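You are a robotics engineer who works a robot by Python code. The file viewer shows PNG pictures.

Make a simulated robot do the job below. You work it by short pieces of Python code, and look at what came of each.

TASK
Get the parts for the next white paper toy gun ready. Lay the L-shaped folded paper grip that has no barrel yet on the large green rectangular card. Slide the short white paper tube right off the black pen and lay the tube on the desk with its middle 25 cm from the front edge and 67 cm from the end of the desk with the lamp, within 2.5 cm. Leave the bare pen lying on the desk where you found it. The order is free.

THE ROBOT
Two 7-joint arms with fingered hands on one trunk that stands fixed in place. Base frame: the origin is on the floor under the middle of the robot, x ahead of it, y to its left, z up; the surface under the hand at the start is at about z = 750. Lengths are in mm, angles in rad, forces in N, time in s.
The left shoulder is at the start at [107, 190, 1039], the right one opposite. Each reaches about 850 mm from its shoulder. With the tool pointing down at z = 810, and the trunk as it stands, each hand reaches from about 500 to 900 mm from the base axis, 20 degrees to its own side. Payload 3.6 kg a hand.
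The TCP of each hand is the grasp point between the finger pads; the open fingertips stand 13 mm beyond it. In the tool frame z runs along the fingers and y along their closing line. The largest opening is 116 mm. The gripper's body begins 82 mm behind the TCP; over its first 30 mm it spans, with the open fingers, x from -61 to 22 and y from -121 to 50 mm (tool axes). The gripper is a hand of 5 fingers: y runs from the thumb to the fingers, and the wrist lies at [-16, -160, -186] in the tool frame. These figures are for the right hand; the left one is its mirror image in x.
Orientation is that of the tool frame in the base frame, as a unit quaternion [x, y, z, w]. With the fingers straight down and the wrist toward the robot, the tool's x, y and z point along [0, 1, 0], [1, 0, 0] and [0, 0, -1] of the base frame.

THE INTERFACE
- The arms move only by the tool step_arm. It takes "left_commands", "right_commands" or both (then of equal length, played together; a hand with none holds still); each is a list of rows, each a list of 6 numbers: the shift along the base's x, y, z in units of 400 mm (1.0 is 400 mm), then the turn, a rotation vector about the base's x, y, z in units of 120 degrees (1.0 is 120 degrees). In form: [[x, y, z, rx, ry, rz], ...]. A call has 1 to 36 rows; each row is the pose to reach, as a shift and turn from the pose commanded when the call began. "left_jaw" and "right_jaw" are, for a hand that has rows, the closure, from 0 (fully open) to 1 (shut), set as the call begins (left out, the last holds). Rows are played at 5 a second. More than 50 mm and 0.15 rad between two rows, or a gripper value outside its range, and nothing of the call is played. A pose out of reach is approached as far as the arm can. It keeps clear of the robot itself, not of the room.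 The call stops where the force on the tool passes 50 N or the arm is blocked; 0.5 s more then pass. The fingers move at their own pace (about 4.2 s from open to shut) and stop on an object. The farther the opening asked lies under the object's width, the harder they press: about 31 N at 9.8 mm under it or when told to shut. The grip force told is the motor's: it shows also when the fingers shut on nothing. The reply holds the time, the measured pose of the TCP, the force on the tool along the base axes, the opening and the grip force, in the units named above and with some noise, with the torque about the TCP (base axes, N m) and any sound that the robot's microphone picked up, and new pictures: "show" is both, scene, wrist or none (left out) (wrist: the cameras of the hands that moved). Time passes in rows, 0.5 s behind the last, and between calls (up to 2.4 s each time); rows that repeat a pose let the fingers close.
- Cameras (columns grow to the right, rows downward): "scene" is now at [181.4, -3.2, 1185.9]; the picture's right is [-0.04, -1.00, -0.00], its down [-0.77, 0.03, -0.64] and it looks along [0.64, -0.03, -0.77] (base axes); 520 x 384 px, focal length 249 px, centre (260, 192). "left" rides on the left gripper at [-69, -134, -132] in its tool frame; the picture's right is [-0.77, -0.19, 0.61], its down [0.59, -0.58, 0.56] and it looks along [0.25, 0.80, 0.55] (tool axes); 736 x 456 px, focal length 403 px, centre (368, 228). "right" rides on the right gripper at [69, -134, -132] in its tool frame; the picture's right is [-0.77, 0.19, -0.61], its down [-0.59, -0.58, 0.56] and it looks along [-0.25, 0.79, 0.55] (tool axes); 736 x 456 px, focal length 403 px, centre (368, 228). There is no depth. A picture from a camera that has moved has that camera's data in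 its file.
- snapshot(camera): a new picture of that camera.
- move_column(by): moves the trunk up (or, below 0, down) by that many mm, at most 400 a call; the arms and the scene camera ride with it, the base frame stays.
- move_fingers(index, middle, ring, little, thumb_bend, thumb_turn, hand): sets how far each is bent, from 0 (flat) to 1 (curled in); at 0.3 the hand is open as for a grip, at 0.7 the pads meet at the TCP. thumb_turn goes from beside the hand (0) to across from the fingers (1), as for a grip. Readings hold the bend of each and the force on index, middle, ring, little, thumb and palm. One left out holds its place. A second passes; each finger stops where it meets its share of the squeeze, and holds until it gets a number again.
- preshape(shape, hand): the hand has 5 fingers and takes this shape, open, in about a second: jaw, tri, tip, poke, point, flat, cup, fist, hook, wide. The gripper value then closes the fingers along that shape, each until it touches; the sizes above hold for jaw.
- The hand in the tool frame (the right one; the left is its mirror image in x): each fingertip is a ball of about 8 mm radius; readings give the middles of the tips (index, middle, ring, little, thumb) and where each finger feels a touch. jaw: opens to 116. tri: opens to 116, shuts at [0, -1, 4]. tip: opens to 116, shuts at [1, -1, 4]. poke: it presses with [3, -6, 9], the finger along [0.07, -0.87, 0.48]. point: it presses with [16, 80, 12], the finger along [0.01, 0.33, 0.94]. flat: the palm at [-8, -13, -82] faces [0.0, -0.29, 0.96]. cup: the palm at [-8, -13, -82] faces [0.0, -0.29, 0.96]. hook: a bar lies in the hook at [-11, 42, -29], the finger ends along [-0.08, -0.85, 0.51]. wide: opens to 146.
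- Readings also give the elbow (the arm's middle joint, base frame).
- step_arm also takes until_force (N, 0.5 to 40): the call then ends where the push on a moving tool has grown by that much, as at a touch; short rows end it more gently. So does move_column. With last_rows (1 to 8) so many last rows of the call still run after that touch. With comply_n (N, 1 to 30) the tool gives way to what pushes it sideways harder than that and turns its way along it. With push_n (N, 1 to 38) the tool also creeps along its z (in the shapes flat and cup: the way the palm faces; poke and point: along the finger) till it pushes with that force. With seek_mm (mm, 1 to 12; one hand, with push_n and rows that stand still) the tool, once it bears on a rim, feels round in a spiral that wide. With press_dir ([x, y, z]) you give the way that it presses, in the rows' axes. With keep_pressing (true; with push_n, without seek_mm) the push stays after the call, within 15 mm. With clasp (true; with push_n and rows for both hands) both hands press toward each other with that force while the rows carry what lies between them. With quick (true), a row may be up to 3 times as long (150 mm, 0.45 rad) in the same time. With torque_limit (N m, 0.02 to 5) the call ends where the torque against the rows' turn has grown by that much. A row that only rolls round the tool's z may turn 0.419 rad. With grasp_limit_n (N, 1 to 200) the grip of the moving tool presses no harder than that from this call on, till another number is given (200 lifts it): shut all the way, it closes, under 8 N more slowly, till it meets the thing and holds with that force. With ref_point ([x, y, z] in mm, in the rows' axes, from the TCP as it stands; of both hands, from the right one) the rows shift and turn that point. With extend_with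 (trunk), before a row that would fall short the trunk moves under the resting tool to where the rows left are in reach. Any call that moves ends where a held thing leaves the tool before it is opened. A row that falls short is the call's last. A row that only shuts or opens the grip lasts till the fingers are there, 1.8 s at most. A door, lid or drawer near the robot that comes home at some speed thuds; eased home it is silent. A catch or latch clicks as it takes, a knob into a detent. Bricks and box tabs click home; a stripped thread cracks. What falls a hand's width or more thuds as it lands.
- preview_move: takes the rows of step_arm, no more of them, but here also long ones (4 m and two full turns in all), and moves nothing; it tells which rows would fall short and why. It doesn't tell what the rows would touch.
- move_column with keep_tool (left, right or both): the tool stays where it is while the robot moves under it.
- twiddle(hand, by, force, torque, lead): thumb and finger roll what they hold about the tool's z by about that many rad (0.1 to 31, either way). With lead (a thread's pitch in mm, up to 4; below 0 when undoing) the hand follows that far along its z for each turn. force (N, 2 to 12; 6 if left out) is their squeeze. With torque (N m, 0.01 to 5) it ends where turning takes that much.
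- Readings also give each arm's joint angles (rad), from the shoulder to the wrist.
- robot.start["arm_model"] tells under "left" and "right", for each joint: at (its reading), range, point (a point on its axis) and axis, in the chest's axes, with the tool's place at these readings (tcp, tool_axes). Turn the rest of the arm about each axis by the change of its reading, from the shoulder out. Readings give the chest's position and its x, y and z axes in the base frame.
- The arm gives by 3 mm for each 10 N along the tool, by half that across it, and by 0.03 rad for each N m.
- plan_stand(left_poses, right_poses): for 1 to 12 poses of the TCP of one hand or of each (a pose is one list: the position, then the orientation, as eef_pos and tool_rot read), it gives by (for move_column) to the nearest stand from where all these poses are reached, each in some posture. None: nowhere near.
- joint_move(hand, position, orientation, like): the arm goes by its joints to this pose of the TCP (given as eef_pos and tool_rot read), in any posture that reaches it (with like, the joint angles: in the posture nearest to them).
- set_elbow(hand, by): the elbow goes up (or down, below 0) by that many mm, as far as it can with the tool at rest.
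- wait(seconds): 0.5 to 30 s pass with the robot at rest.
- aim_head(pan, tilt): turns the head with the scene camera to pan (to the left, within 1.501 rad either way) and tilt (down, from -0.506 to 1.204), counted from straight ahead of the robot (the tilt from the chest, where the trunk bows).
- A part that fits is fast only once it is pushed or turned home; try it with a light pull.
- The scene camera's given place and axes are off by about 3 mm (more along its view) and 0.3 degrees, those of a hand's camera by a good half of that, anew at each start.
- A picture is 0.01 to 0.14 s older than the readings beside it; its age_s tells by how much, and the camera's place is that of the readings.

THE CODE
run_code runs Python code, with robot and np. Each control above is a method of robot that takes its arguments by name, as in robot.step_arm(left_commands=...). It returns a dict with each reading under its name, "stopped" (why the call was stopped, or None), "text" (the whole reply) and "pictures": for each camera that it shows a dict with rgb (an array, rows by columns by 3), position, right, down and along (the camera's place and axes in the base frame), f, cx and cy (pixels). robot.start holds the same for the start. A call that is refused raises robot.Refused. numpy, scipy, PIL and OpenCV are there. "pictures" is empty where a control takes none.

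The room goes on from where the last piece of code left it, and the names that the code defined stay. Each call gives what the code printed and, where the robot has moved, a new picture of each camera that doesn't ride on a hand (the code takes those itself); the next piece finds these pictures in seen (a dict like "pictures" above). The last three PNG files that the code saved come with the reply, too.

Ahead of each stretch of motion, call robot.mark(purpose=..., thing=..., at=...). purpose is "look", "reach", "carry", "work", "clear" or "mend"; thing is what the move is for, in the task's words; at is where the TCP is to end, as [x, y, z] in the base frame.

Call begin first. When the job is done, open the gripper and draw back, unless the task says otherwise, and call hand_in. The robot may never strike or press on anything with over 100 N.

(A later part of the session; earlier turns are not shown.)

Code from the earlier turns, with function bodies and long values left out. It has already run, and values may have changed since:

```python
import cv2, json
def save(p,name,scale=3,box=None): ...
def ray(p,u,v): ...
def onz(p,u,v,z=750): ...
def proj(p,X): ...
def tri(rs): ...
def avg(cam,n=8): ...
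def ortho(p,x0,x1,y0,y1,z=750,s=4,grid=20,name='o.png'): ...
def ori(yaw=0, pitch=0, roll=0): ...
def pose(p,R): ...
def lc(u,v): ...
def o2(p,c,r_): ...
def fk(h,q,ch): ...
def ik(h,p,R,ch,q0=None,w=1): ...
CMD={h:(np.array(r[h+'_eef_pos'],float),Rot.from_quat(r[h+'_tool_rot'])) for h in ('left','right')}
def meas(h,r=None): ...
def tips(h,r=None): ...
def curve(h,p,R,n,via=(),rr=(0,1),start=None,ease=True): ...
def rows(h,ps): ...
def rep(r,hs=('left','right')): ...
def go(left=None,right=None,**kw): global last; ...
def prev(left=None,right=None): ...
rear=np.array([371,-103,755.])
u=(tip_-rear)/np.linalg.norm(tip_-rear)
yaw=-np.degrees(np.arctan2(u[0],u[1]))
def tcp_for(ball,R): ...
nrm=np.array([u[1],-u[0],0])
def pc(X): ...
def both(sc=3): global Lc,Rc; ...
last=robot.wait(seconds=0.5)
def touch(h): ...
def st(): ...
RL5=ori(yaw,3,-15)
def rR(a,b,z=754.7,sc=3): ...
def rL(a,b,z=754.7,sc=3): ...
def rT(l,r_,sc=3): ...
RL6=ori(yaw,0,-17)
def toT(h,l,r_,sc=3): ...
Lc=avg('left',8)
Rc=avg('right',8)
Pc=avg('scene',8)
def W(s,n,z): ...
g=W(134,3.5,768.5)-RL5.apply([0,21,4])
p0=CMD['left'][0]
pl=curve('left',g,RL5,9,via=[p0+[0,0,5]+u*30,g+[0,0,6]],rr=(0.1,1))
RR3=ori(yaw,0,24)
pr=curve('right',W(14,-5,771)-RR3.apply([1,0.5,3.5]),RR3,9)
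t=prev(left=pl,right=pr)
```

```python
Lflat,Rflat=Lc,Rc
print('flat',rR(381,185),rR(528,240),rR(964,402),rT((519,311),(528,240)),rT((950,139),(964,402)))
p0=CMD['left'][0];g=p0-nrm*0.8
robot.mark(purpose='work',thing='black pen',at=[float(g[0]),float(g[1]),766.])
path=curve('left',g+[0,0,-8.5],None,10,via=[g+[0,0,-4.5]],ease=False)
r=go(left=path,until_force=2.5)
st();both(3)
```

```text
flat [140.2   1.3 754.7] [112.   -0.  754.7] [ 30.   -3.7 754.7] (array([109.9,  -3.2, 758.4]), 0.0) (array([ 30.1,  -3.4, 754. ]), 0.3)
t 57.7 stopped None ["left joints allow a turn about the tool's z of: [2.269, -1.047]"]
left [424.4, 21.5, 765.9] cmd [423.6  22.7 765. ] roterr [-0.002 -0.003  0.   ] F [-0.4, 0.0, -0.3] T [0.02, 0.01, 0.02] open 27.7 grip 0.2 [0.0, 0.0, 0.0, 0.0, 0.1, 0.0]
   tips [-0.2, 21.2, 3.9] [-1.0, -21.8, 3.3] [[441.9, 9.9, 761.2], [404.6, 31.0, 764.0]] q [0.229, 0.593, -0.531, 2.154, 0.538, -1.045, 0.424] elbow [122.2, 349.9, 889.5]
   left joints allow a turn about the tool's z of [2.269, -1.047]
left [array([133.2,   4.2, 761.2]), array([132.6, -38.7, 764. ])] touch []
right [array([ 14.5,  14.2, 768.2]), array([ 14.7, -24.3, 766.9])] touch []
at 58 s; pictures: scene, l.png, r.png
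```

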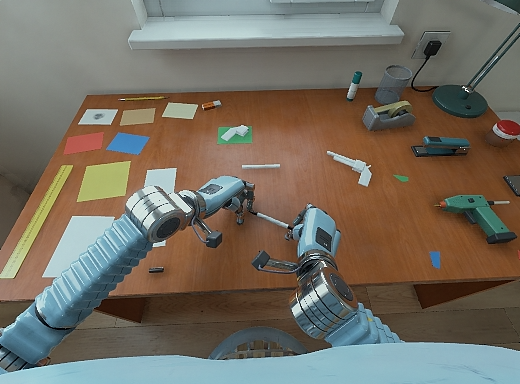

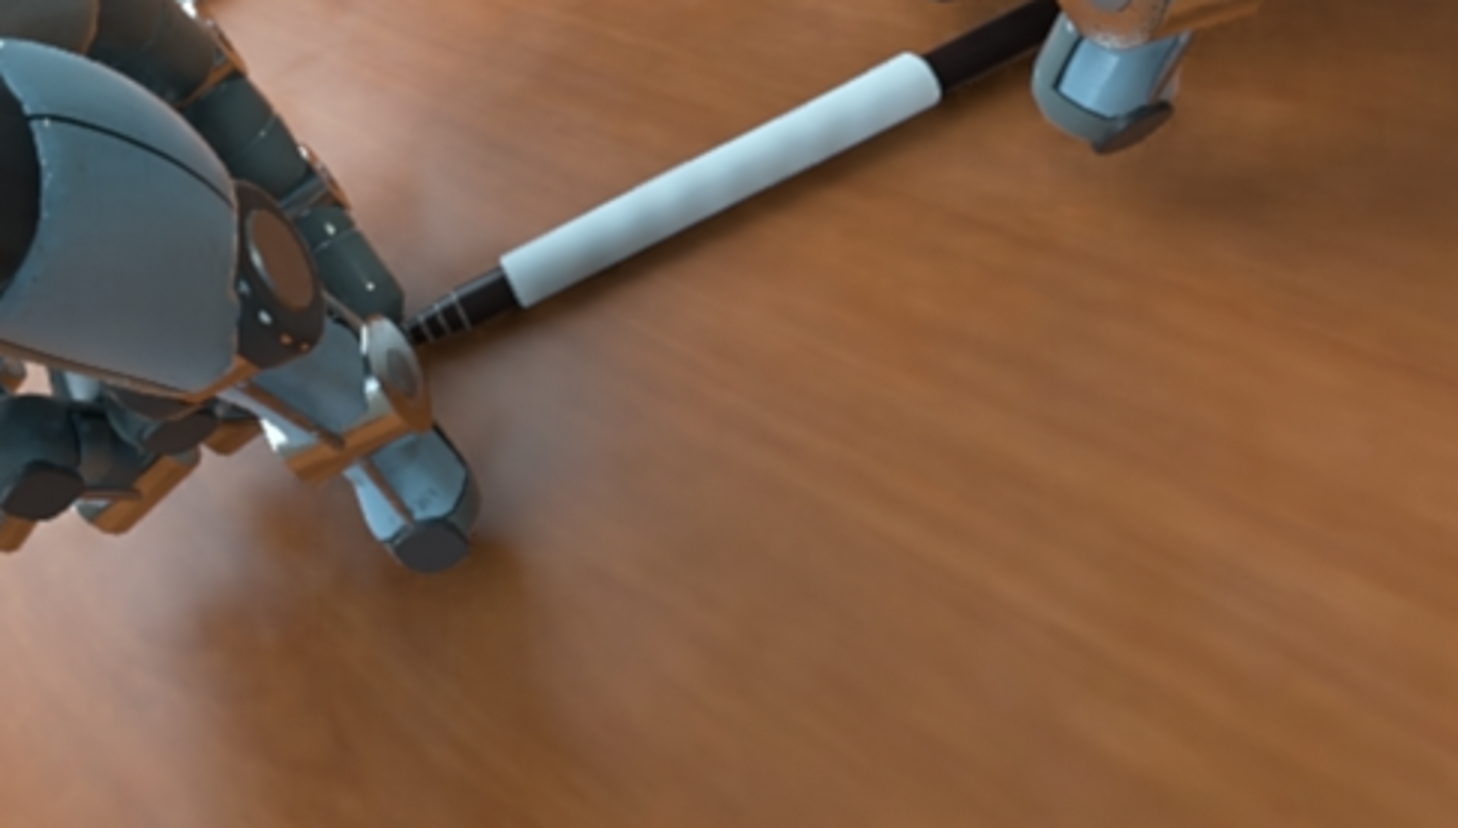

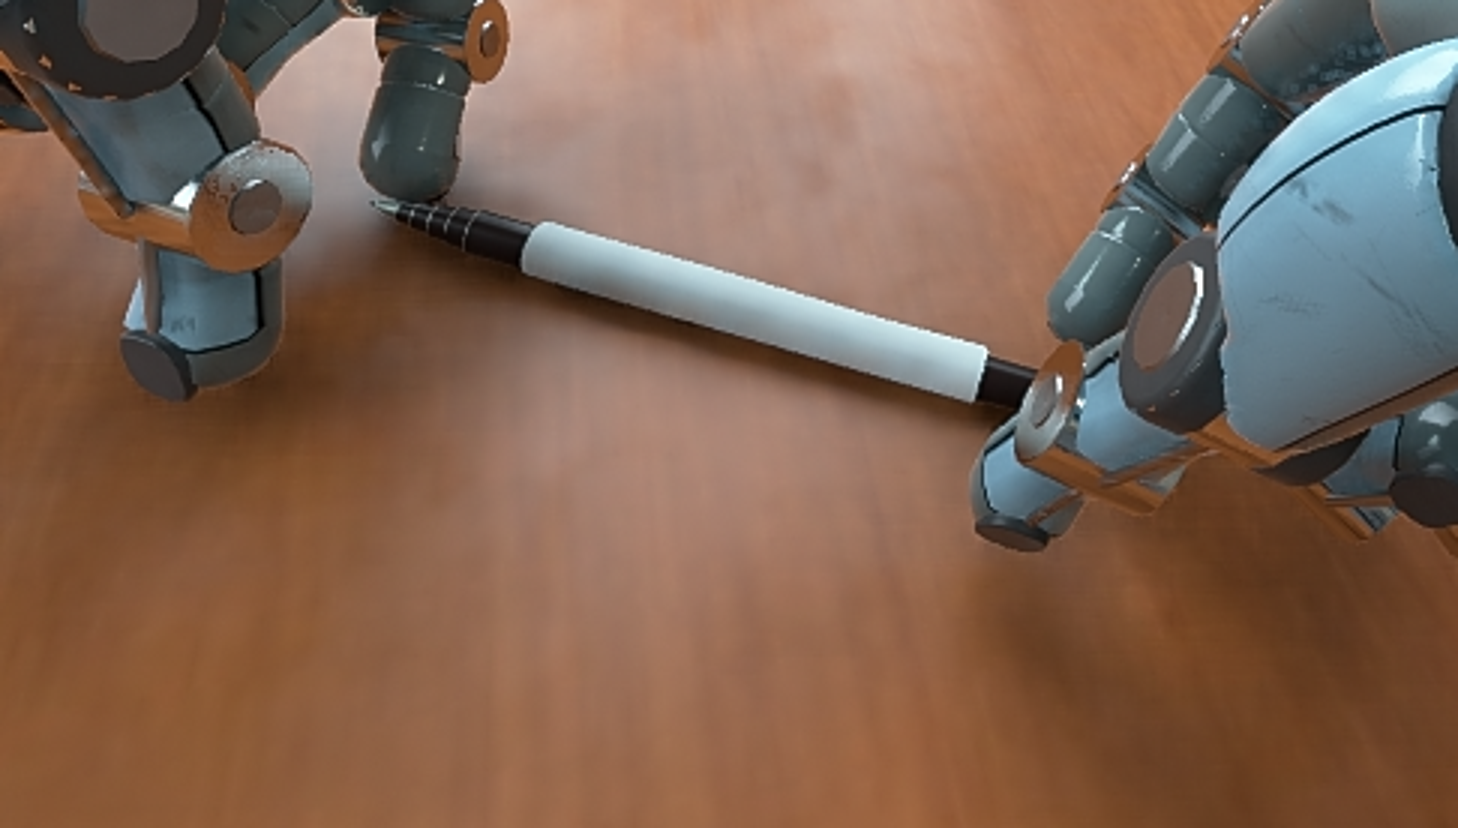

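```python
def tubeedges(p,box,thr=None):
    # fit the tube's silhouette: returns centre line (point, dir) and both end centres in pixels
    im=p['rgb'].astype(float);x0,y0,x1,y1=box
    s=6;sub=cv2.resize(im[y0:y1,x0:x1],None,fx=s,fy=s,interpolation=cv2.INTER_CUBIC)
    m=((sub[...,2]>0.88*sub[...,0])&(sub[...,2]>75)).astype(np.uint8)
    m=cv2.morphologyEx(m,cv2.MORPH_OPEN,np.ones((9,9),np.uint8))
    n,lab,stt,_=cv2.connectedComponentsWithStats(m);k=1+np.argmax(stt[1:,4])
    yy,xx=np.nonzero(lab==k);P=np.c_[(xx+.5)/s+x0,(yy+.5)/s+y0]
    c=P.mean(0);d=np.linalg.svd(P-c,full_matrices=False)[2][0];d*=np.sign(d[0])
    t=(P-c)@d;w=(P-c)@[-d[1],d[0]];mid=abs(w)<1.5
    return c+d*t[mid].min(),c+d*t[mid].max()
for nm,(a,b) in dict(flat=(Lflat,Rflat),now=(Lc,Rc)).items():
    la=tubeedges(a,(410,190,580,300));ra=tubeedges(b,(165,245,335,330))
    print(nm,la,ra,[pc(tri([ray(a,*la[i]),ray(b,*ra[i])])[0]) for i in (0,1)])
print(rT((511,283),(531,248)),rT((928,77),(982,374)))
print([rR(982,374,z) for z in (758,760,762,764)],[rL(928,77,z) for z in (758,760,762,764)],rR(531,248),rR(368,203,752.5))
Pc=avg('scene',8)
ortho(Pc,350,470,-130,40,z=755,s=6,grid=10,name='o.png')
```

```text
flat (array([421.321, 283.751]), array([568.811, 225.636])) (array([174.235, 258.251]), array([321.639, 314.566])) [array([110.7,  -3.4, 759.5]), array([ 29.7,  -5. , 755.6])]
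now (array([419.418, 273.937]), array([561.326, 204.215])) (array([175.087, 260.766]), array([327.701, 305.39 ])) [array([107.1,  -8.3, 764. ]), array([ 28.3,  -1.6, 760.4])]
(array([106.9,  -7.2, 761.9]), 0.2) (array([ 28.7,  -0. , 758.6]), 0.2)
[array([ 28.7,   0.8, 758. ]), array([ 28.6,  -1. , 760. ]), array([ 28.5,  -2.7, 762. ]), array([ 28.5,  -4.4, 764. ])] [array([ 28.5,   0.3, 758. ]), array([ 29.4,  -1.5, 760. ]), array([ 30.3,  -3.3, 762. ]), array([ 31.2,  -5.1, 764. ])] [110.6  -1.4 754.7] [140.9  -1.5 752.5]
at 58 s; pictures: o.png
```

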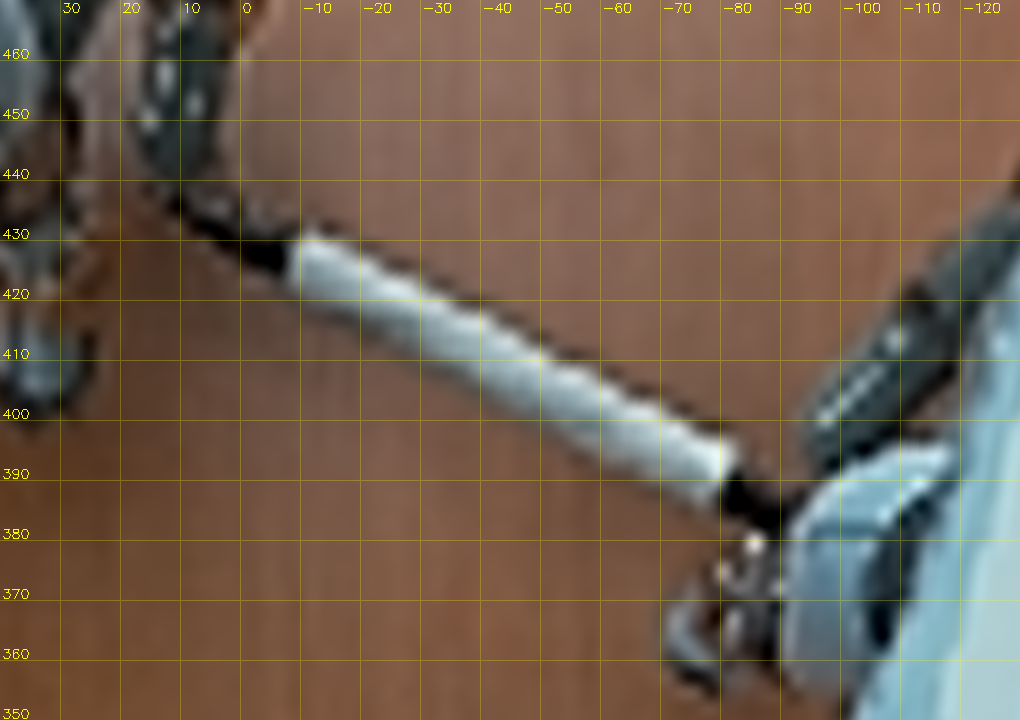

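```python
p0=CMD['left'][0];g=p0-nrm*5.8-u*1.5+[0,0,6]
robot.mark(purpose='mend',thing='black pen',at=[float(x) for x in g])
pl=curve('left',g,None,6,via=[p0+[0,0,9],p0+[0,0,9]])
pr=curve('right',CMD['right'][0]+nrm*8.5+[0,0,1],None,6)
r=go(left=pl,right=pr)
st();both(3)
```

```text
t 59.1 stopped None ["left joints allow a turn about the tool's z of: [2.967, -1.047]", "right joints allow a turn about the tool's z of: [0.524, -6.283]"]
left [418.0, 24.3, 771.2] cmd [417.8  24.3 771. ] roterr [-0.003 -0.004  0.   ] F [0.7, 0.3, 0.7] T [-0.01, -0.02, 0.0] open 27.6 grip 0.0 [0.0, 0.0, 0.1, 0.1, 0.1, 0.1]
   tips [-0.2, 21.2, 3.9] [-0.9, -23.0, 4.1] [[435.5, 12.7, 766.5], [397.0, 34.3, 768.6]] q [0.218, 0.602, -0.525, 2.187, 0.538, -1.063, 0.435] elbow [119.6, 354.0, 888.8]
   left joints allow a turn about the tool's z of [2.967, -1.047]
right [380.1, -94.5, 773.9] cmd [379.5 -94.4 774.8] roterr [-0.003  0.003  0.003] F [0.5, -0.8, 0.2] T [0.0, 0.0, 0.0] open 22.5 grip 0.1 [0.1, 0.0, 0.1, 0.1, 0.1, 0.1]
   tips [0.5, 19.6, 4.8] [0.3, -18.9, 6.2] [[398.2, -102.3, 769.7], [365.1, -82.6, 768.4]] q [-0.098, 0.417, -0.752, 2.388, -0.6, -1.412, 1.485] elbow [13.1, -302.4, 863.2]
   right joints allow a turn about the tool's z of [0.524, -6.283]
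left [array([132.4,  -2.7, 766.5]), array([131.7, -46.8, 768.6])] touch []
right [array([ 14.4,  23.2, 769.7]), array([ 14.6, -15.3, 768.4])] touch []
at 59 s; pictures: scene, l.png, r.png
```

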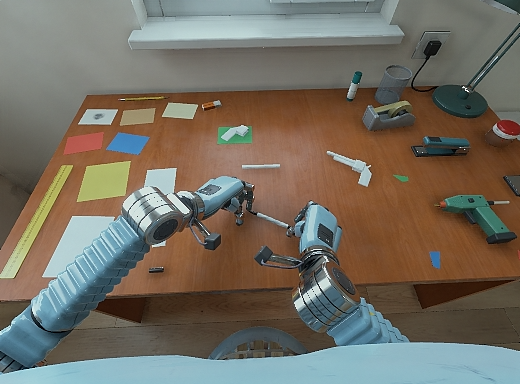

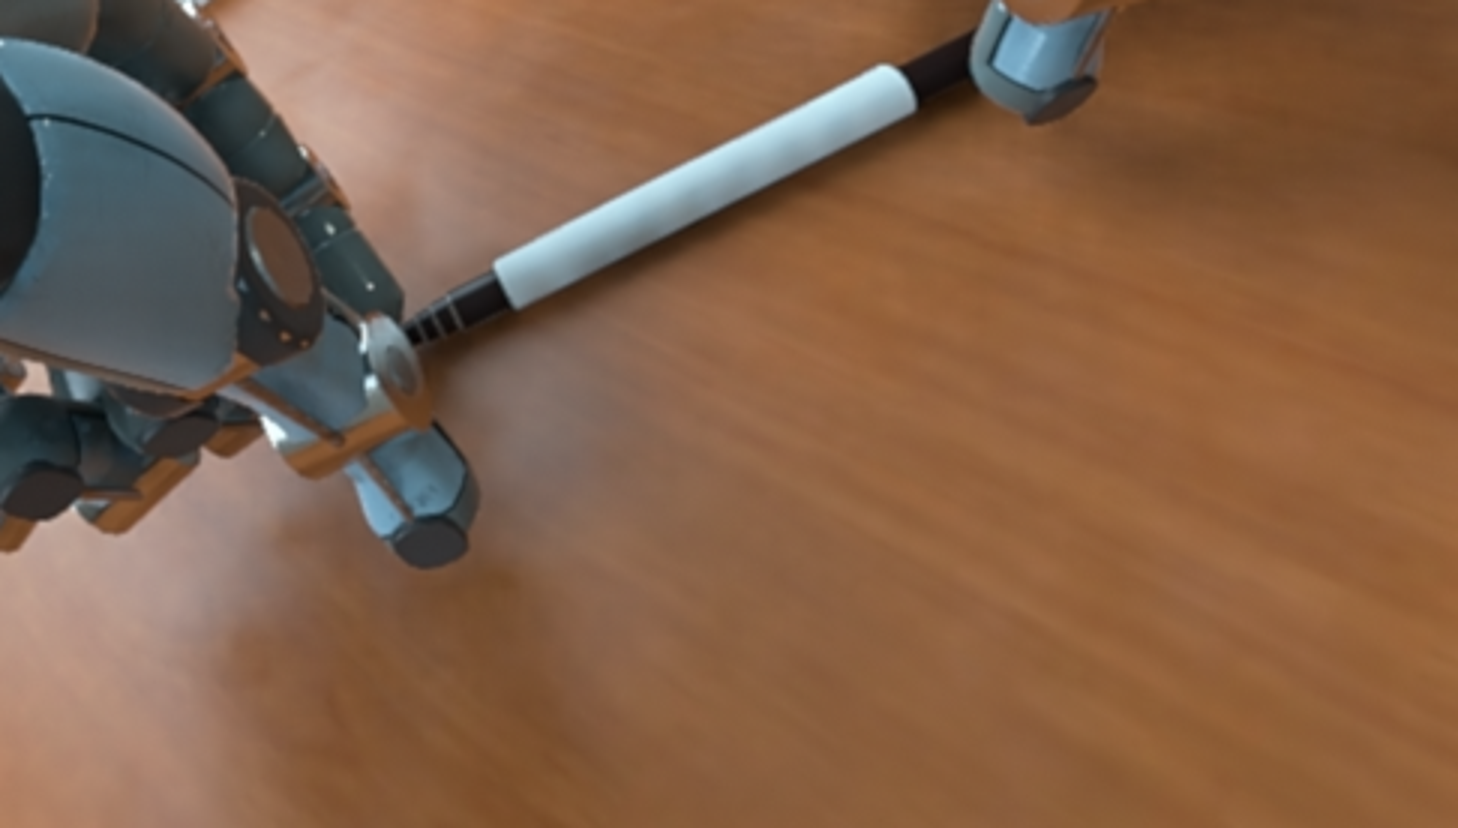

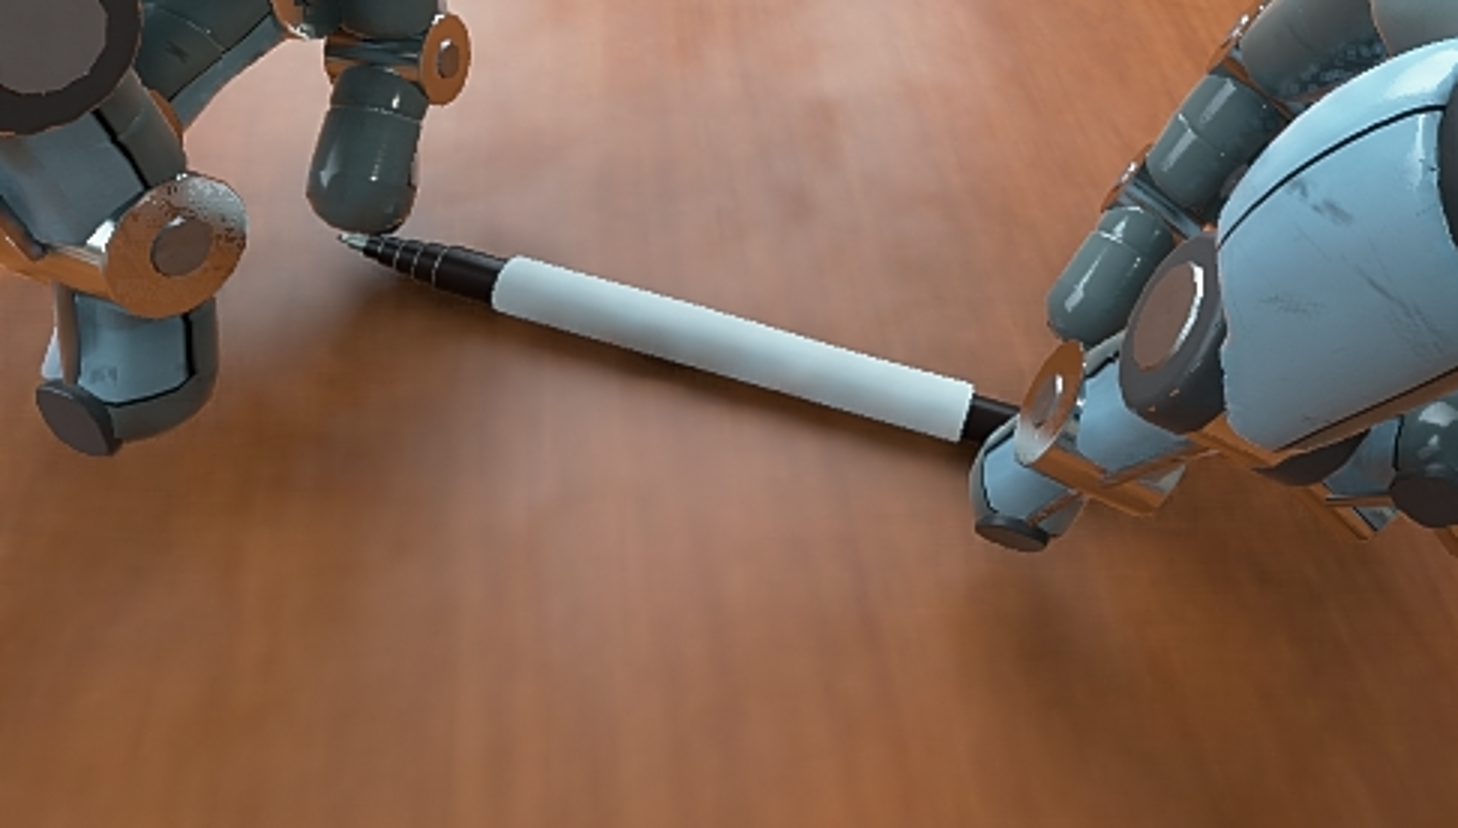

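```python
Lflat,Rflat=Lc,Rc
print('flat R',rR(335,236),rR(395,254),rR(503,283),rR(968,412),'L',rL(503,286),rL(903,88))
la=tubeedges(Lc,(410,190,565,300));ra=tubeedges(Rc,(160,255,328,335));print(la,ra,[pc(tri([ray(Lc,*la[i]),ray(Rc,*ra[i])])[0]) for i in (0,1)])
print(rR(362,230,757.5))
```

```text
flat R [139.8  -1.3 754.7] [129.4  -1.  754.7] [111.    0.3 754.7] [ 29.2   5.2 754.7] L [107.6  -1.6 754.7] [ 27.7   2.2 754.7]
(array([416.914, 275.255]), array([553.315, 207.712])) (array([165.457, 272.622]), array([322.753, 318.061])) [array([107.8,  -6.5, 762.3]), array([ 28.5,  -1.1, 760.4])]
[135.2  -0.6 757.5]
at 59 s; pictures: none, as the robot has not moved
```

```python
p0=CMD['left'][0];g=p0-u*1.0
robot.mark(purpose='work',thing='black pen',at=[float(g[0]),float(g[1]),766.])
path=curve('left',g+[0,0,-5.5],None,8,via=[g+[0,0,-2]],ease=False)
r=go(left=path,until_force=2.5)
st();both(3)
```

```text
t 61.5 stopped stopped in row 8 (left hand): the force on the tool changed by as much as was asked; the commanded pose now lies on the row's line, as far along as the tool got ["left joints allow a turn about the tool's z of: [2.443, -1.047]", "stopped in row 8 (left hand): the force on the tool changed by as much as was asked; the commanded pose now lies on the row's line, as far along as the tool got"]
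left [417.8, 22.5, 766.7] cmd [417.8  22.5 766.7] roterr [0. 0. 0.] F [0.2, 1.1, 0.7] T [-0.03, 0.0, 0.02] open 28.6 grip 0.0 [1.2, 0.1, 0.0, 0.0, 0.1, 0.0]
   tips [-1.3, 21.8, 5.4] [-0.9, -23.0, 4.1] [[435.1, 9.3, 760.8], [396.8, 32.5, 764.1]] q [0.213, 0.599, -0.531, 2.176, 0.531, -1.052, 0.431] elbow [117.2, 351.4, 889.8]
   left_touch [[-5.4, 22.1, 12.1], None, None, None, None]
   left joints allow a turn about the tool's z of [2.443, -1.047]
left [array([129.3,  -1.4, 760.8]), array([130. , -46.1, 764.1])] touch [array([123.6,  -1.4, 755.4]), None, None, None, None]
right [array([ 14.3,  23.1, 769.4]), array([ 14.6, -15.4, 768.1])] touch []
at 62 s; pictures: scene, l.png, r.png
```

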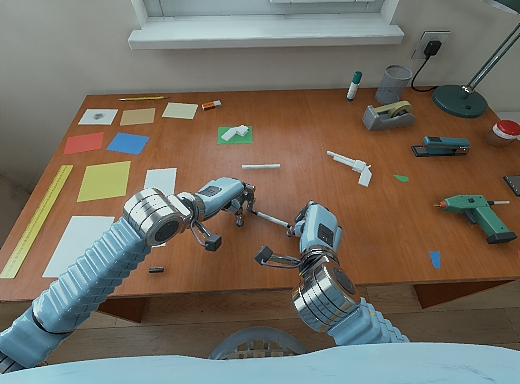

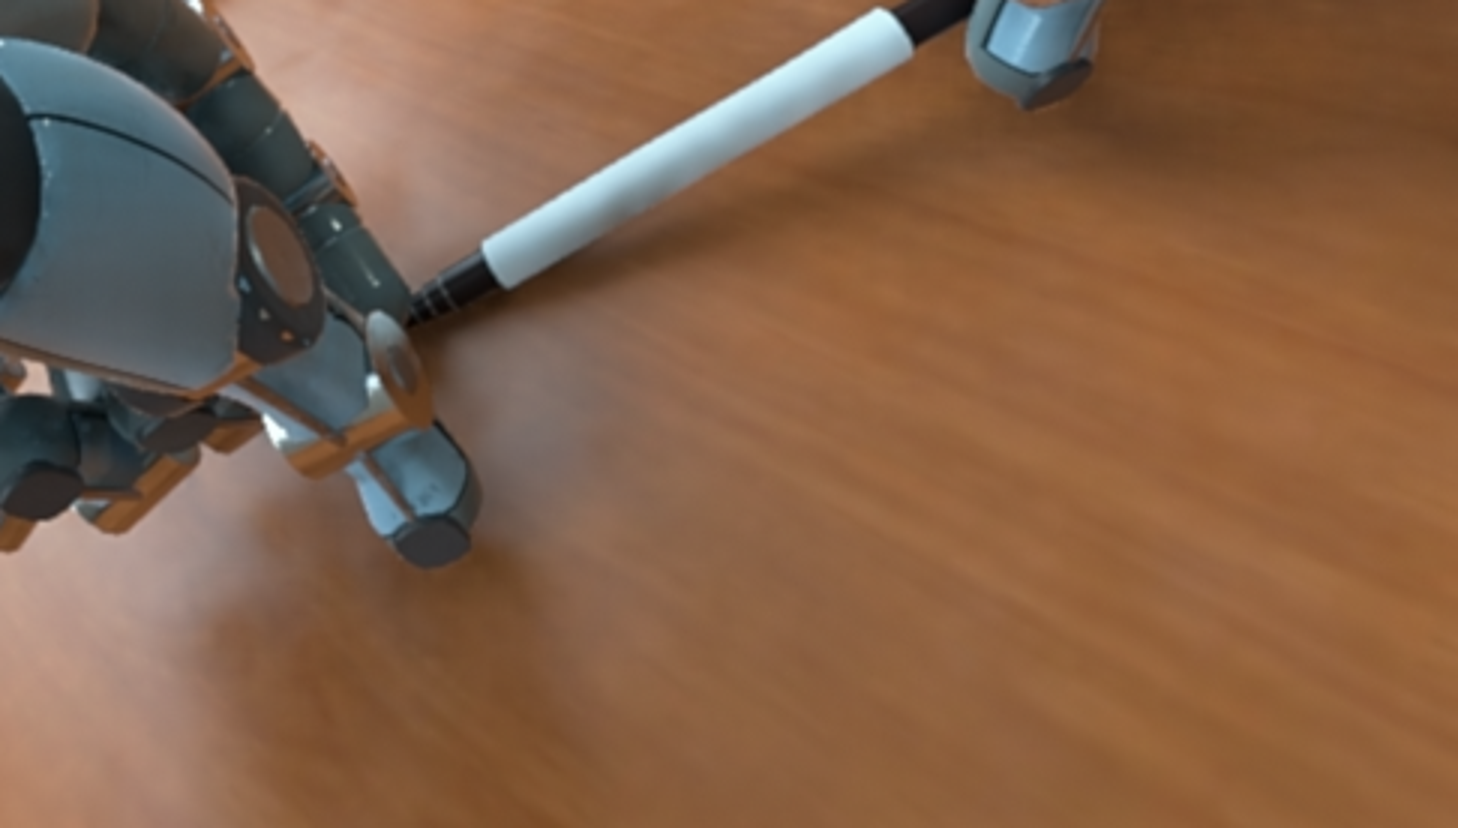

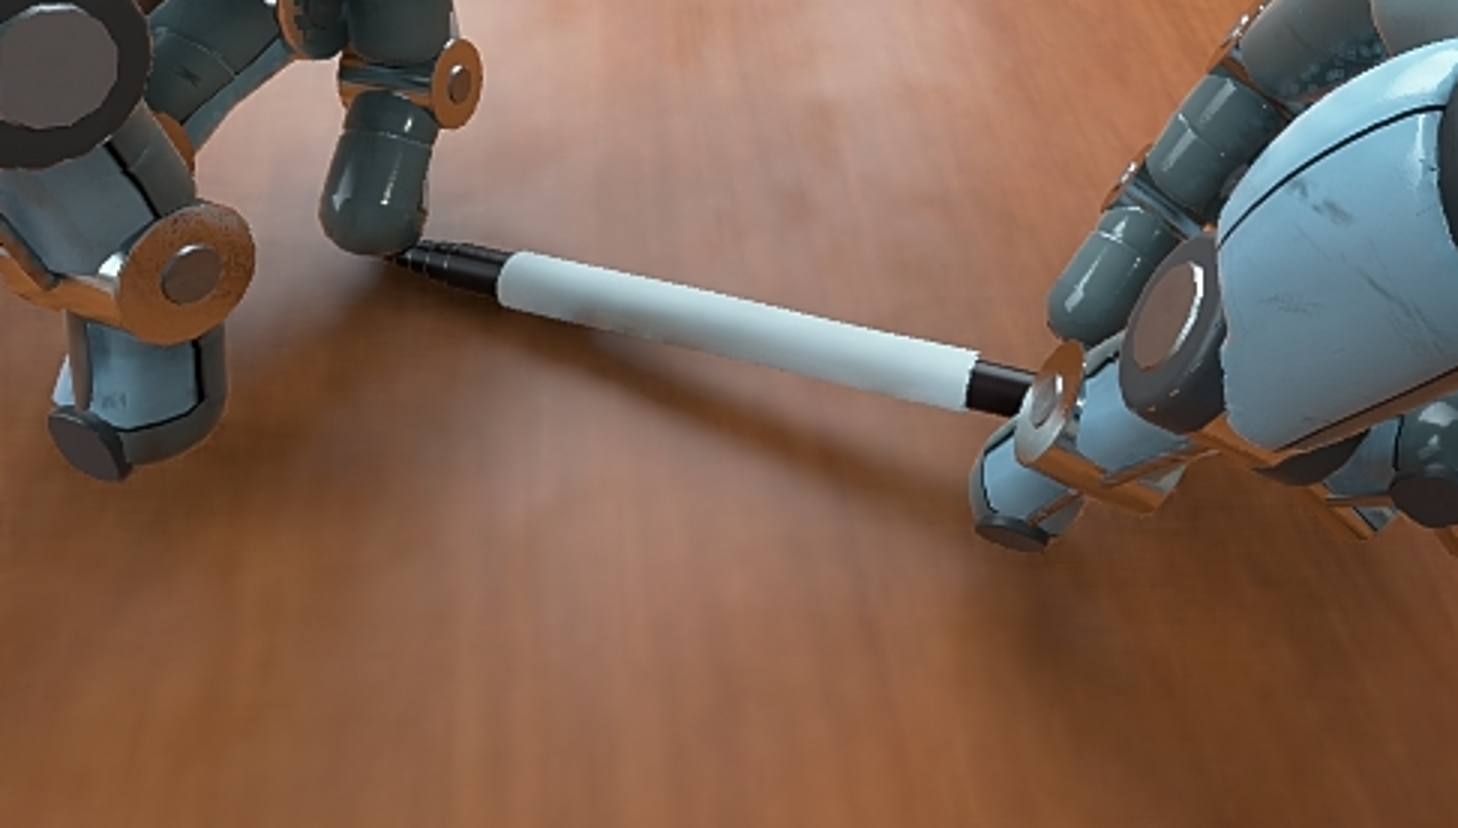

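```python
from scipy.ndimage import map_coordinates
def prof(p,ss,z=755,n0=-25,n1=35):
    ns=np.arange(n0,n1,0.1);out=[]
    im=p['rgb'].astype(float);f=(im[...,2]-0.72*im[...,0])/(im.mean(2)+10)
    for s in ss:
        uv=proj(p,np.array([W(s,n,z) for n in ns]))-0.5
        v=map_coordinates(f,[uv[:,1],uv[:,0]],order=1)
        thr=(np.percentile(v,15)+v.max())/2;k=np.argmax(v);a=b=k
        while a>0 and v[a]>thr:a-=1
        while b<len(v)-1 and v[b]>thr:b+=1
        out.append((s,(ns[a]+ns[b])/2,ns[b]-ns[a]))
    return np.array(out)
def plane(p,ss,**k):
    o=prof(p,ss,**k);c=np.polyfit(o[:,0],o[:,1],1);res=o[:,1]-np.polyval(c,o[:,0])
    A,B=W(0,c[1],755),W(100,np.polyval(c,100),755);N=np.cross(A-p['position'],B-p['position']);N/=np.linalg.norm(N)
    return N,N@A,c,res.std(),np.polyval(np.polyfit(o[:,0],o[:,2],1),[30,110])
def axis_at(pls,s):
    A=np.array([x[0] for x in pls]+[u]);b=np.array([x[1] for x in pls]+[u@rear+s]);return pc(np.linalg.lstsq(A,b,rcond=None)[0])
Pc=avg('scene',10)
ss=np.arange(36,102,1.)
a=plane(Pc,ss);b=plane(Rc,ss);c=plane(Lc,ss);bf=plane(Rflat,ss);cf=plane(Lflat,ss)
for x in (a,b,c,bf,cf): print(x[2:])
for s in (14,30,70,110,122): print(axis_at([a,b],s),axis_at([a,c],s))
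print(rT((493,266),(508,278)),rT((901,29),(972,381)),'flat',)
print([rR(972,381,z) for z in (762,764,766,768,770)])
```

```text
(array([-0.065, 10.098]), np.float64(0.1923569948577003), array([13.617, 11.412]))
(array([-0.108, 14.498]), np.float64(0.2040545212094972), array([14.826, 12.553]))
(array([-0.133, 12.617]), np.float64(0.12516655780920347), array([15.194, 13.85 ]))
(array([-0.043,  5.901]), np.float64(0.14110011035891748), array([13.018, 12.442]))
(array([-0.05,  3.81]), np.float64(0.06399431799548339), array([14.617, 13.804]))
[ 14.    3.7 765.9] [ 14.    7.3 758.8]
[ 30.    3.7 763.9] [ 30.    7.5 756.2]
[ 70.    3.5 759. ] [ 70.    8.2 749.7]
[110.    3.4 754.1] [110.    8.8 743.3]
[122.    3.3 752.7] [122.    9.  741.3]
(array([106.7,  -5.3, 760.8]), 1.5) (array([ 29.2,  -4.5, 771.5]), 1.6) flat
[array([ 30. ,   5.6, 762. ]), array([ 29.9,   3.9, 764. ]), array([ 29.8,   2.2, 766. ]), array([ 29.7,   0.5, 768. ]), array([ 29.6,  -1.2, 770. ])]
at 62 s; pictures: none, as the robot has not moved
```

```python
g=CMD['right'][0]+[0,0,-5.2]-nrm*2
robot.mark(purpose='reach',thing='black pen',at=[float(x) for x in g])
r=go(right=curve('right',g,None,3))
r=go(right=[CMD['right']]*4,right_jaw=1,grasp_limit_n=3)
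st();both(3)
```

```text
t 62.6 stopped None ["right joints allow a turn about the tool's z of: [0.349, -6.283]"]
right [377.4, -93.4, 767.5] cmd [377.8 -93.4 769.6] roterr [-0.003  0.003  0.003] F [-0.9, -0.3, -0.4] T [0.0, 0.01, 0.02] open 22.5 grip 0.1 [0.1, 0.1, 0.1, 0.1, 0.0, 0.0]
   tips [0.5, 19.6, 4.8] [0.3, -18.9, 6.2] [[395.5, -101.2, 763.3], [362.4, -81.5, 762.0]] q [-0.105, 0.415, -0.759, 2.372, -0.611, -1.396, 1.497] elbow [5.5, -301.4, 861.5]
   right joints allow a turn about the tool's z of [0.349, -6.283]
t 64.5 stopped None ["right joints allow a turn about the tool's z of: [0.349, -6.283]"]
right [377.5, -93.3, 767.8] cmd [377.8 -93.4 769.6] roterr [-0.003  0.003  0.003] F [0.6, 0.7, 0.4] T [0.02, -0.01, 0.01] open 3.4 grip 3.4 [1.8, 0.0, 0.0, 0.0, 1.9, 0.0]
   tips [1.2, 10.0, 5.3] [2.7, -10.0, 3.5] [[387.8, -95.5, 763.4], [370.8, -84.9, 765.7]] q [-0.105, 0.415, -0.759, 2.372, -0.611, -1.396, 1.497] elbow [5.5, -301.4, 861.5]
   right_mean force [0.01, -0.17, 0.15]
   right_touch [[0.2, 3.4, 5.0], None, None, None, [-0.2, -3.1, 5.1]]
   right joints allow a turn about the tool's z of [0.349, -6.283]
left [array([130.5,  -0.9, 760.3]), array([129.9, -46.1, 763.9])] touch [array([125.9,   1.4, 754.3]), None, None, None, None]
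right [array([ 14.9,  10.7, 763.4]), array([ 15.5,  -9.3, 765.7])] touch [array([ 13.9,   4.1, 763.3]), None, None, None, array([ 13.5,  -2.4, 763.1])]
at 65 s; pictures: scene, l.png, r.png
```

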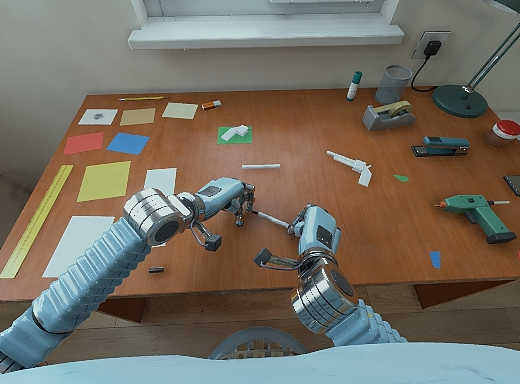

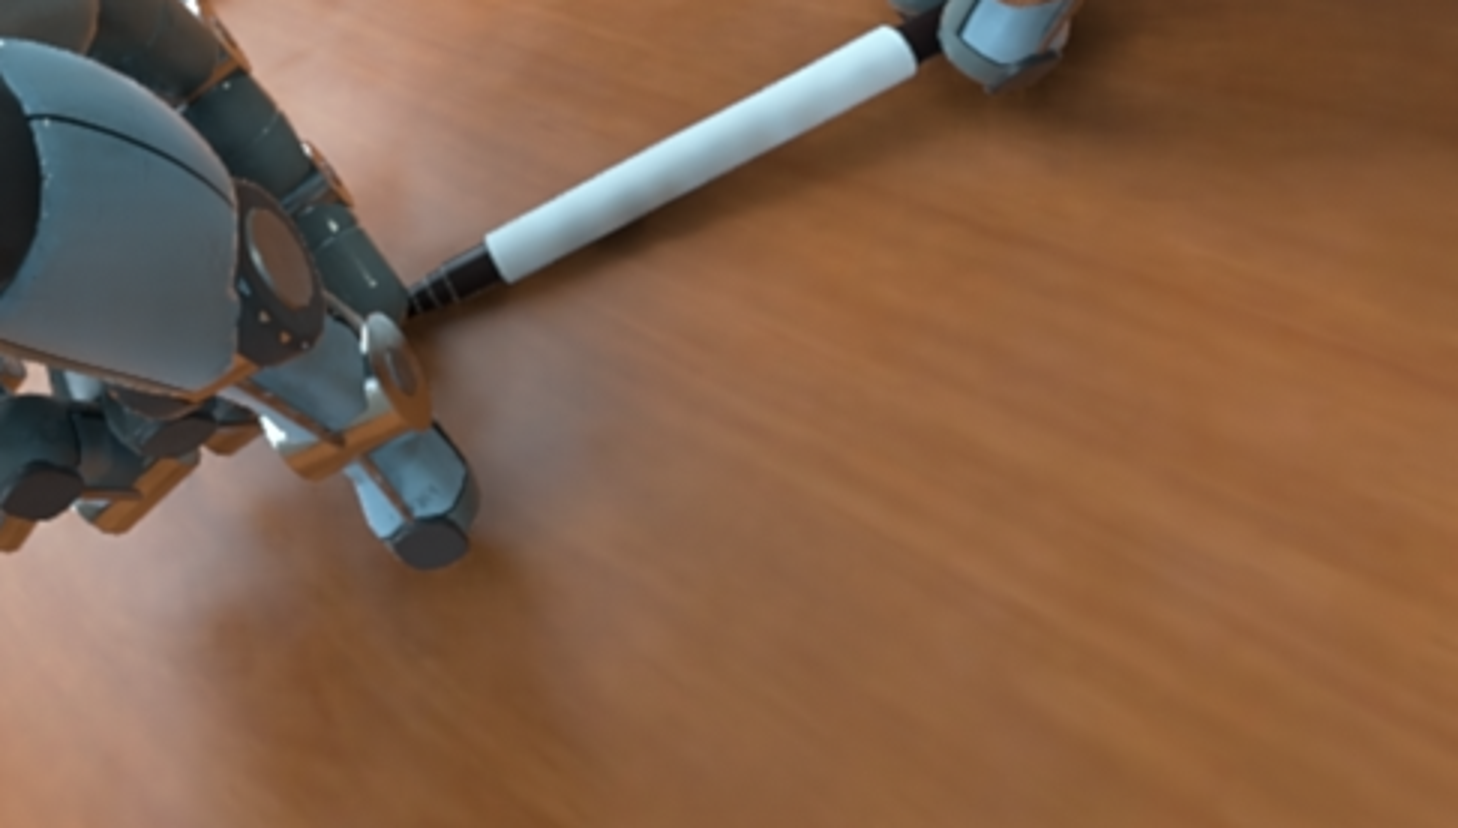

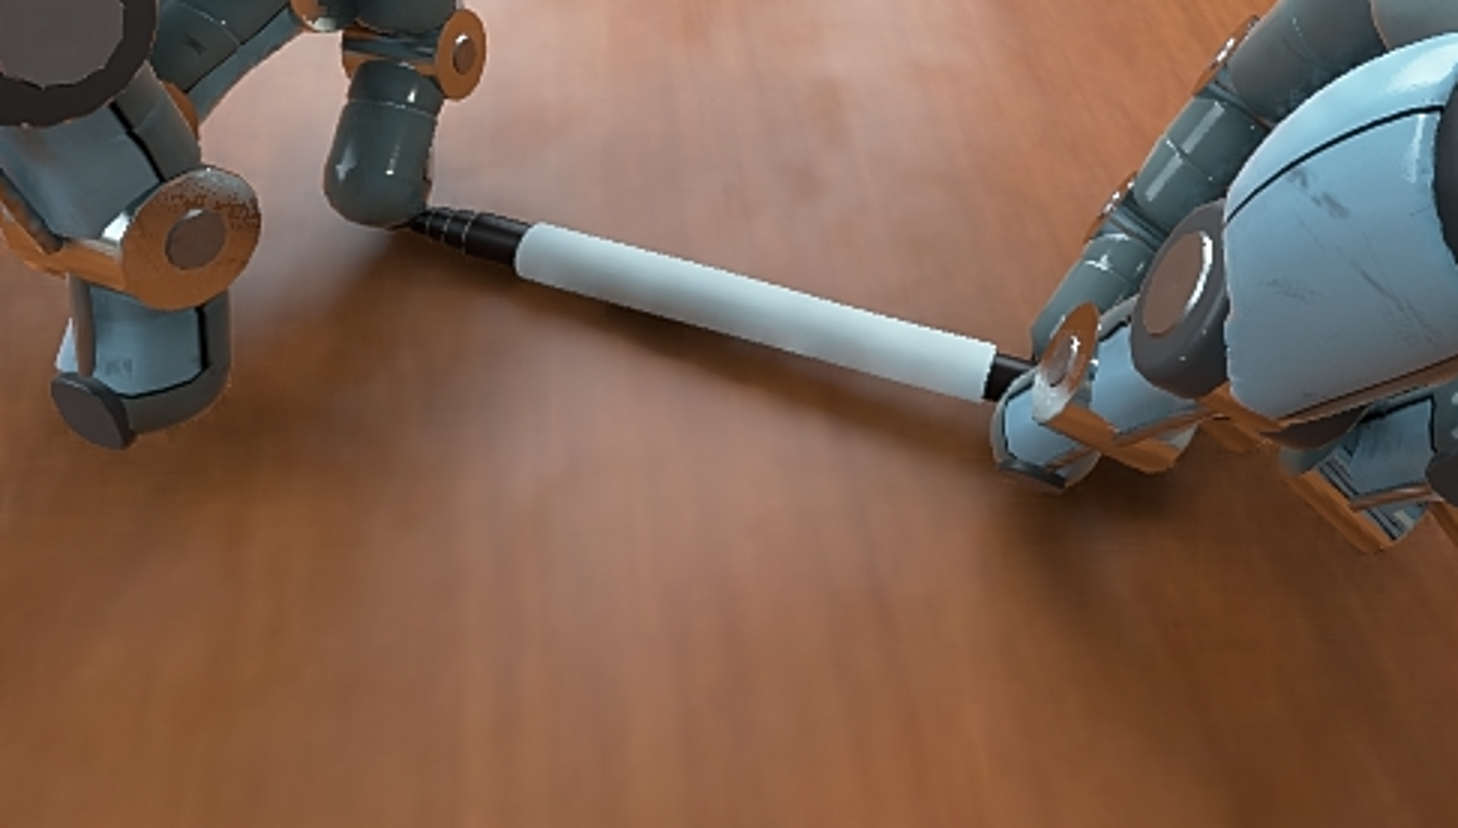

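```python
print([rR(988,373,z) for z in (758,760,762,764,766)],rR(526,250,755.3))
print(rT((497,259),(526,250)),rT((906,48),(988,373)))
Rold=Rc
Rc=avg('right',6);Pc=avg('scene',8)
print(tubeedges(Rold,(165,245,334,320)),tubeedges(Rc,(165,245,334,320)))
a=plane(Pc,ss);b=plane(Rc,ss)
for x in (a,b): print(x[2:])
for s in (14,30,70,110,122): print(axis_at([a,b],s))
save(Rc,'r.png',8,(290,250,410,360))
```

```text
[array([ 28.1,   5.3, 758. ]), array([ 28. ,   3.6, 760. ]), array([ 27.9,   1.9, 762. ]), array([ 27.9,   0.2, 764. ]), array([ 27.8,  -1.6, 766. ])] [109.2   1.5 755.3]
(array([105.3,  -5.1, 761.3]), 1.2) (array([ 27.6,  -2.3, 764.5]), 1.6)
(array([172.783, 261.266]), array([329.903, 304.998])) (array([172.779, 261.281]), array([329.901, 305.004]))
(array([-0.04 ,  8.359]), np.float64(0.2617391951597033), array([12.979, 11.893]))
(array([-0.056,  9.19 ]), np.float64(0.1394407142032016), array([14.462, 12.945]))
[ 14.    7.  756.7]
[ 30.    6.7 756. ]
[ 70.    5.9 754.2]
[110.    5.2 752.5]
[122.    5.  751.9]
at 65 s; pictures: r.png
```

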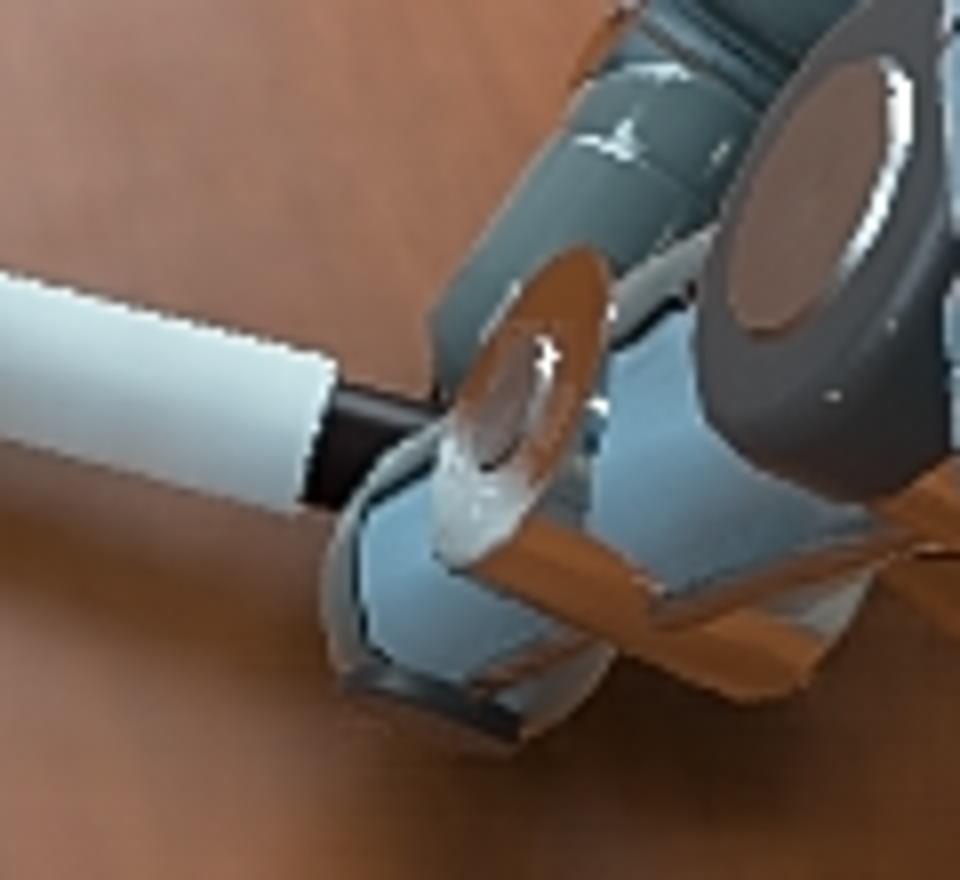

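```python
p0=CMD['left'][0];g=p0+nrm*2.8-u*2.2
robot.mark(purpose='mend',thing='black pen',at=[float(x) for x in g])
pl=[(p0+[0,0,3],RL5),((p0+g)/2+[0,0,4],RL5),(g+[0,0,4],RL5),(g+[0,0,2.5],RL5),(g+[0,0,1.2],RL5),(g+[0,0,0.3],RL5)]
r=go(left=pl);st()
pr=curve('right',CMD['right'][0]+[0,0,-2.6],None,5)
r=go(right=pr,left=curve('left',g+[0,0,-0.5],None,5),right_jaw=0.86)
st();both(3)
```

```text
t 66.2 stopped None ["left joints allow a turn about the tool's z of: [2.443, -1.047]"]
left [418.8, 18.6, 768.3] cmd [419.1  19.2 767. ] roterr [0.005 0.001 0.001] F [-1.1, 0.4, 1.2] T [-0.01, 0.0, -0.01] open 28.5 grip 0.2 [1.4, 0.0, 0.0, 0.1, 0.0, 0.0]
   tips [-0.1, 21.0, 4.2] [-0.9, -23.0, 4.1] [[436.1, 7.1, 763.1], [397.8, 28.6, 765.8]] q [0.229, 0.586, -0.538, 2.176, 0.524, -1.079, 0.442] elbow [121.8, 352.4, 887.0]
   left_touch [[-4.3, 20.9, 12.8], None, None, None, None]
   left joints allow a turn about the tool's z of [2.443, -1.047]
left [array([128. ,   0.6, 763.1]), array([127.2, -43.3, 765.8])] touch [array([121.7,   0.1, 755.9]), None, None, None, None]
right [array([ 14.8,  10.8, 763.4]), array([ 13.7,  -8.5, 766. ])] touch [array([ 14.7,   5.9, 762.2]), None, None, None, array([ 15.6,  -2.7, 762.3])]
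t 68.0 stopped None ["left joints allow a turn about the tool's z of: [2.443, -1.047]", "right joints allow a turn about the tool's z of: [0.349, -6.283]"]
left [418.0, 20.2, 767.5] cmd [419.1  19.2 766.2] roterr [0.005 0.001 0.001] F [-0.6, 0.3, 2.2] T [-0.08, -0.05, 0.0] open 28.9 grip 0.0 [2.4, 0.1, 0.0, 0.0, 0.0, 0.1]
   tips [0.1, 22.2, 3.6] [-0.9, -23.0, 4.1] [[436.6, 8.4, 762.8], [397.0, 30.2, 765.0]] q [0.227, 0.588, -0.538, 2.173, 0.524, -1.073, 0.438] elbow [121.8, 352.4, 887.0]
   left_touch [[-3.7, 21.8, 12.9], None, None, None, None]
   left joints allow a turn about the tool's z of [2.443, -1.047]
right [378.2, -93.1, 765.3] cmd [377.8 -93.4 767. ] roterr [-0.003  0.003  0.003] F [-0.6, 0.8, 0.4] T [-0.02, 0.02, -0.02] open 15.4 grip 0.1 [0.0, 0.2, 0.0, 0.0, 0.0, 0.0]
   tips [-0.1, 16.1, 4.5] [-0.7, -17.2, 4.1] [[393.0, -99.7, 761.1], [363.8, -83.6, 761.3]] q [-0.106, 0.415, -0.759, 2.365, -0.613, -1.389, 1.503] elbow [5.9, -302.1, 860.9]
   right joints allow a turn about the tool's z of [0.349, -6.283]
left [array([129.3,   0.4, 762.8]), array([128.1, -44.8, 765. ])] touch [array([123.2,  -0.5, 754.8]), None, None, None, None]
right [array([ 13.9,  17.3, 761.1]), array([ 13.1, -16. , 761.3])] touch []
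at 68 s; pictures: scene, l.png, r.png
```

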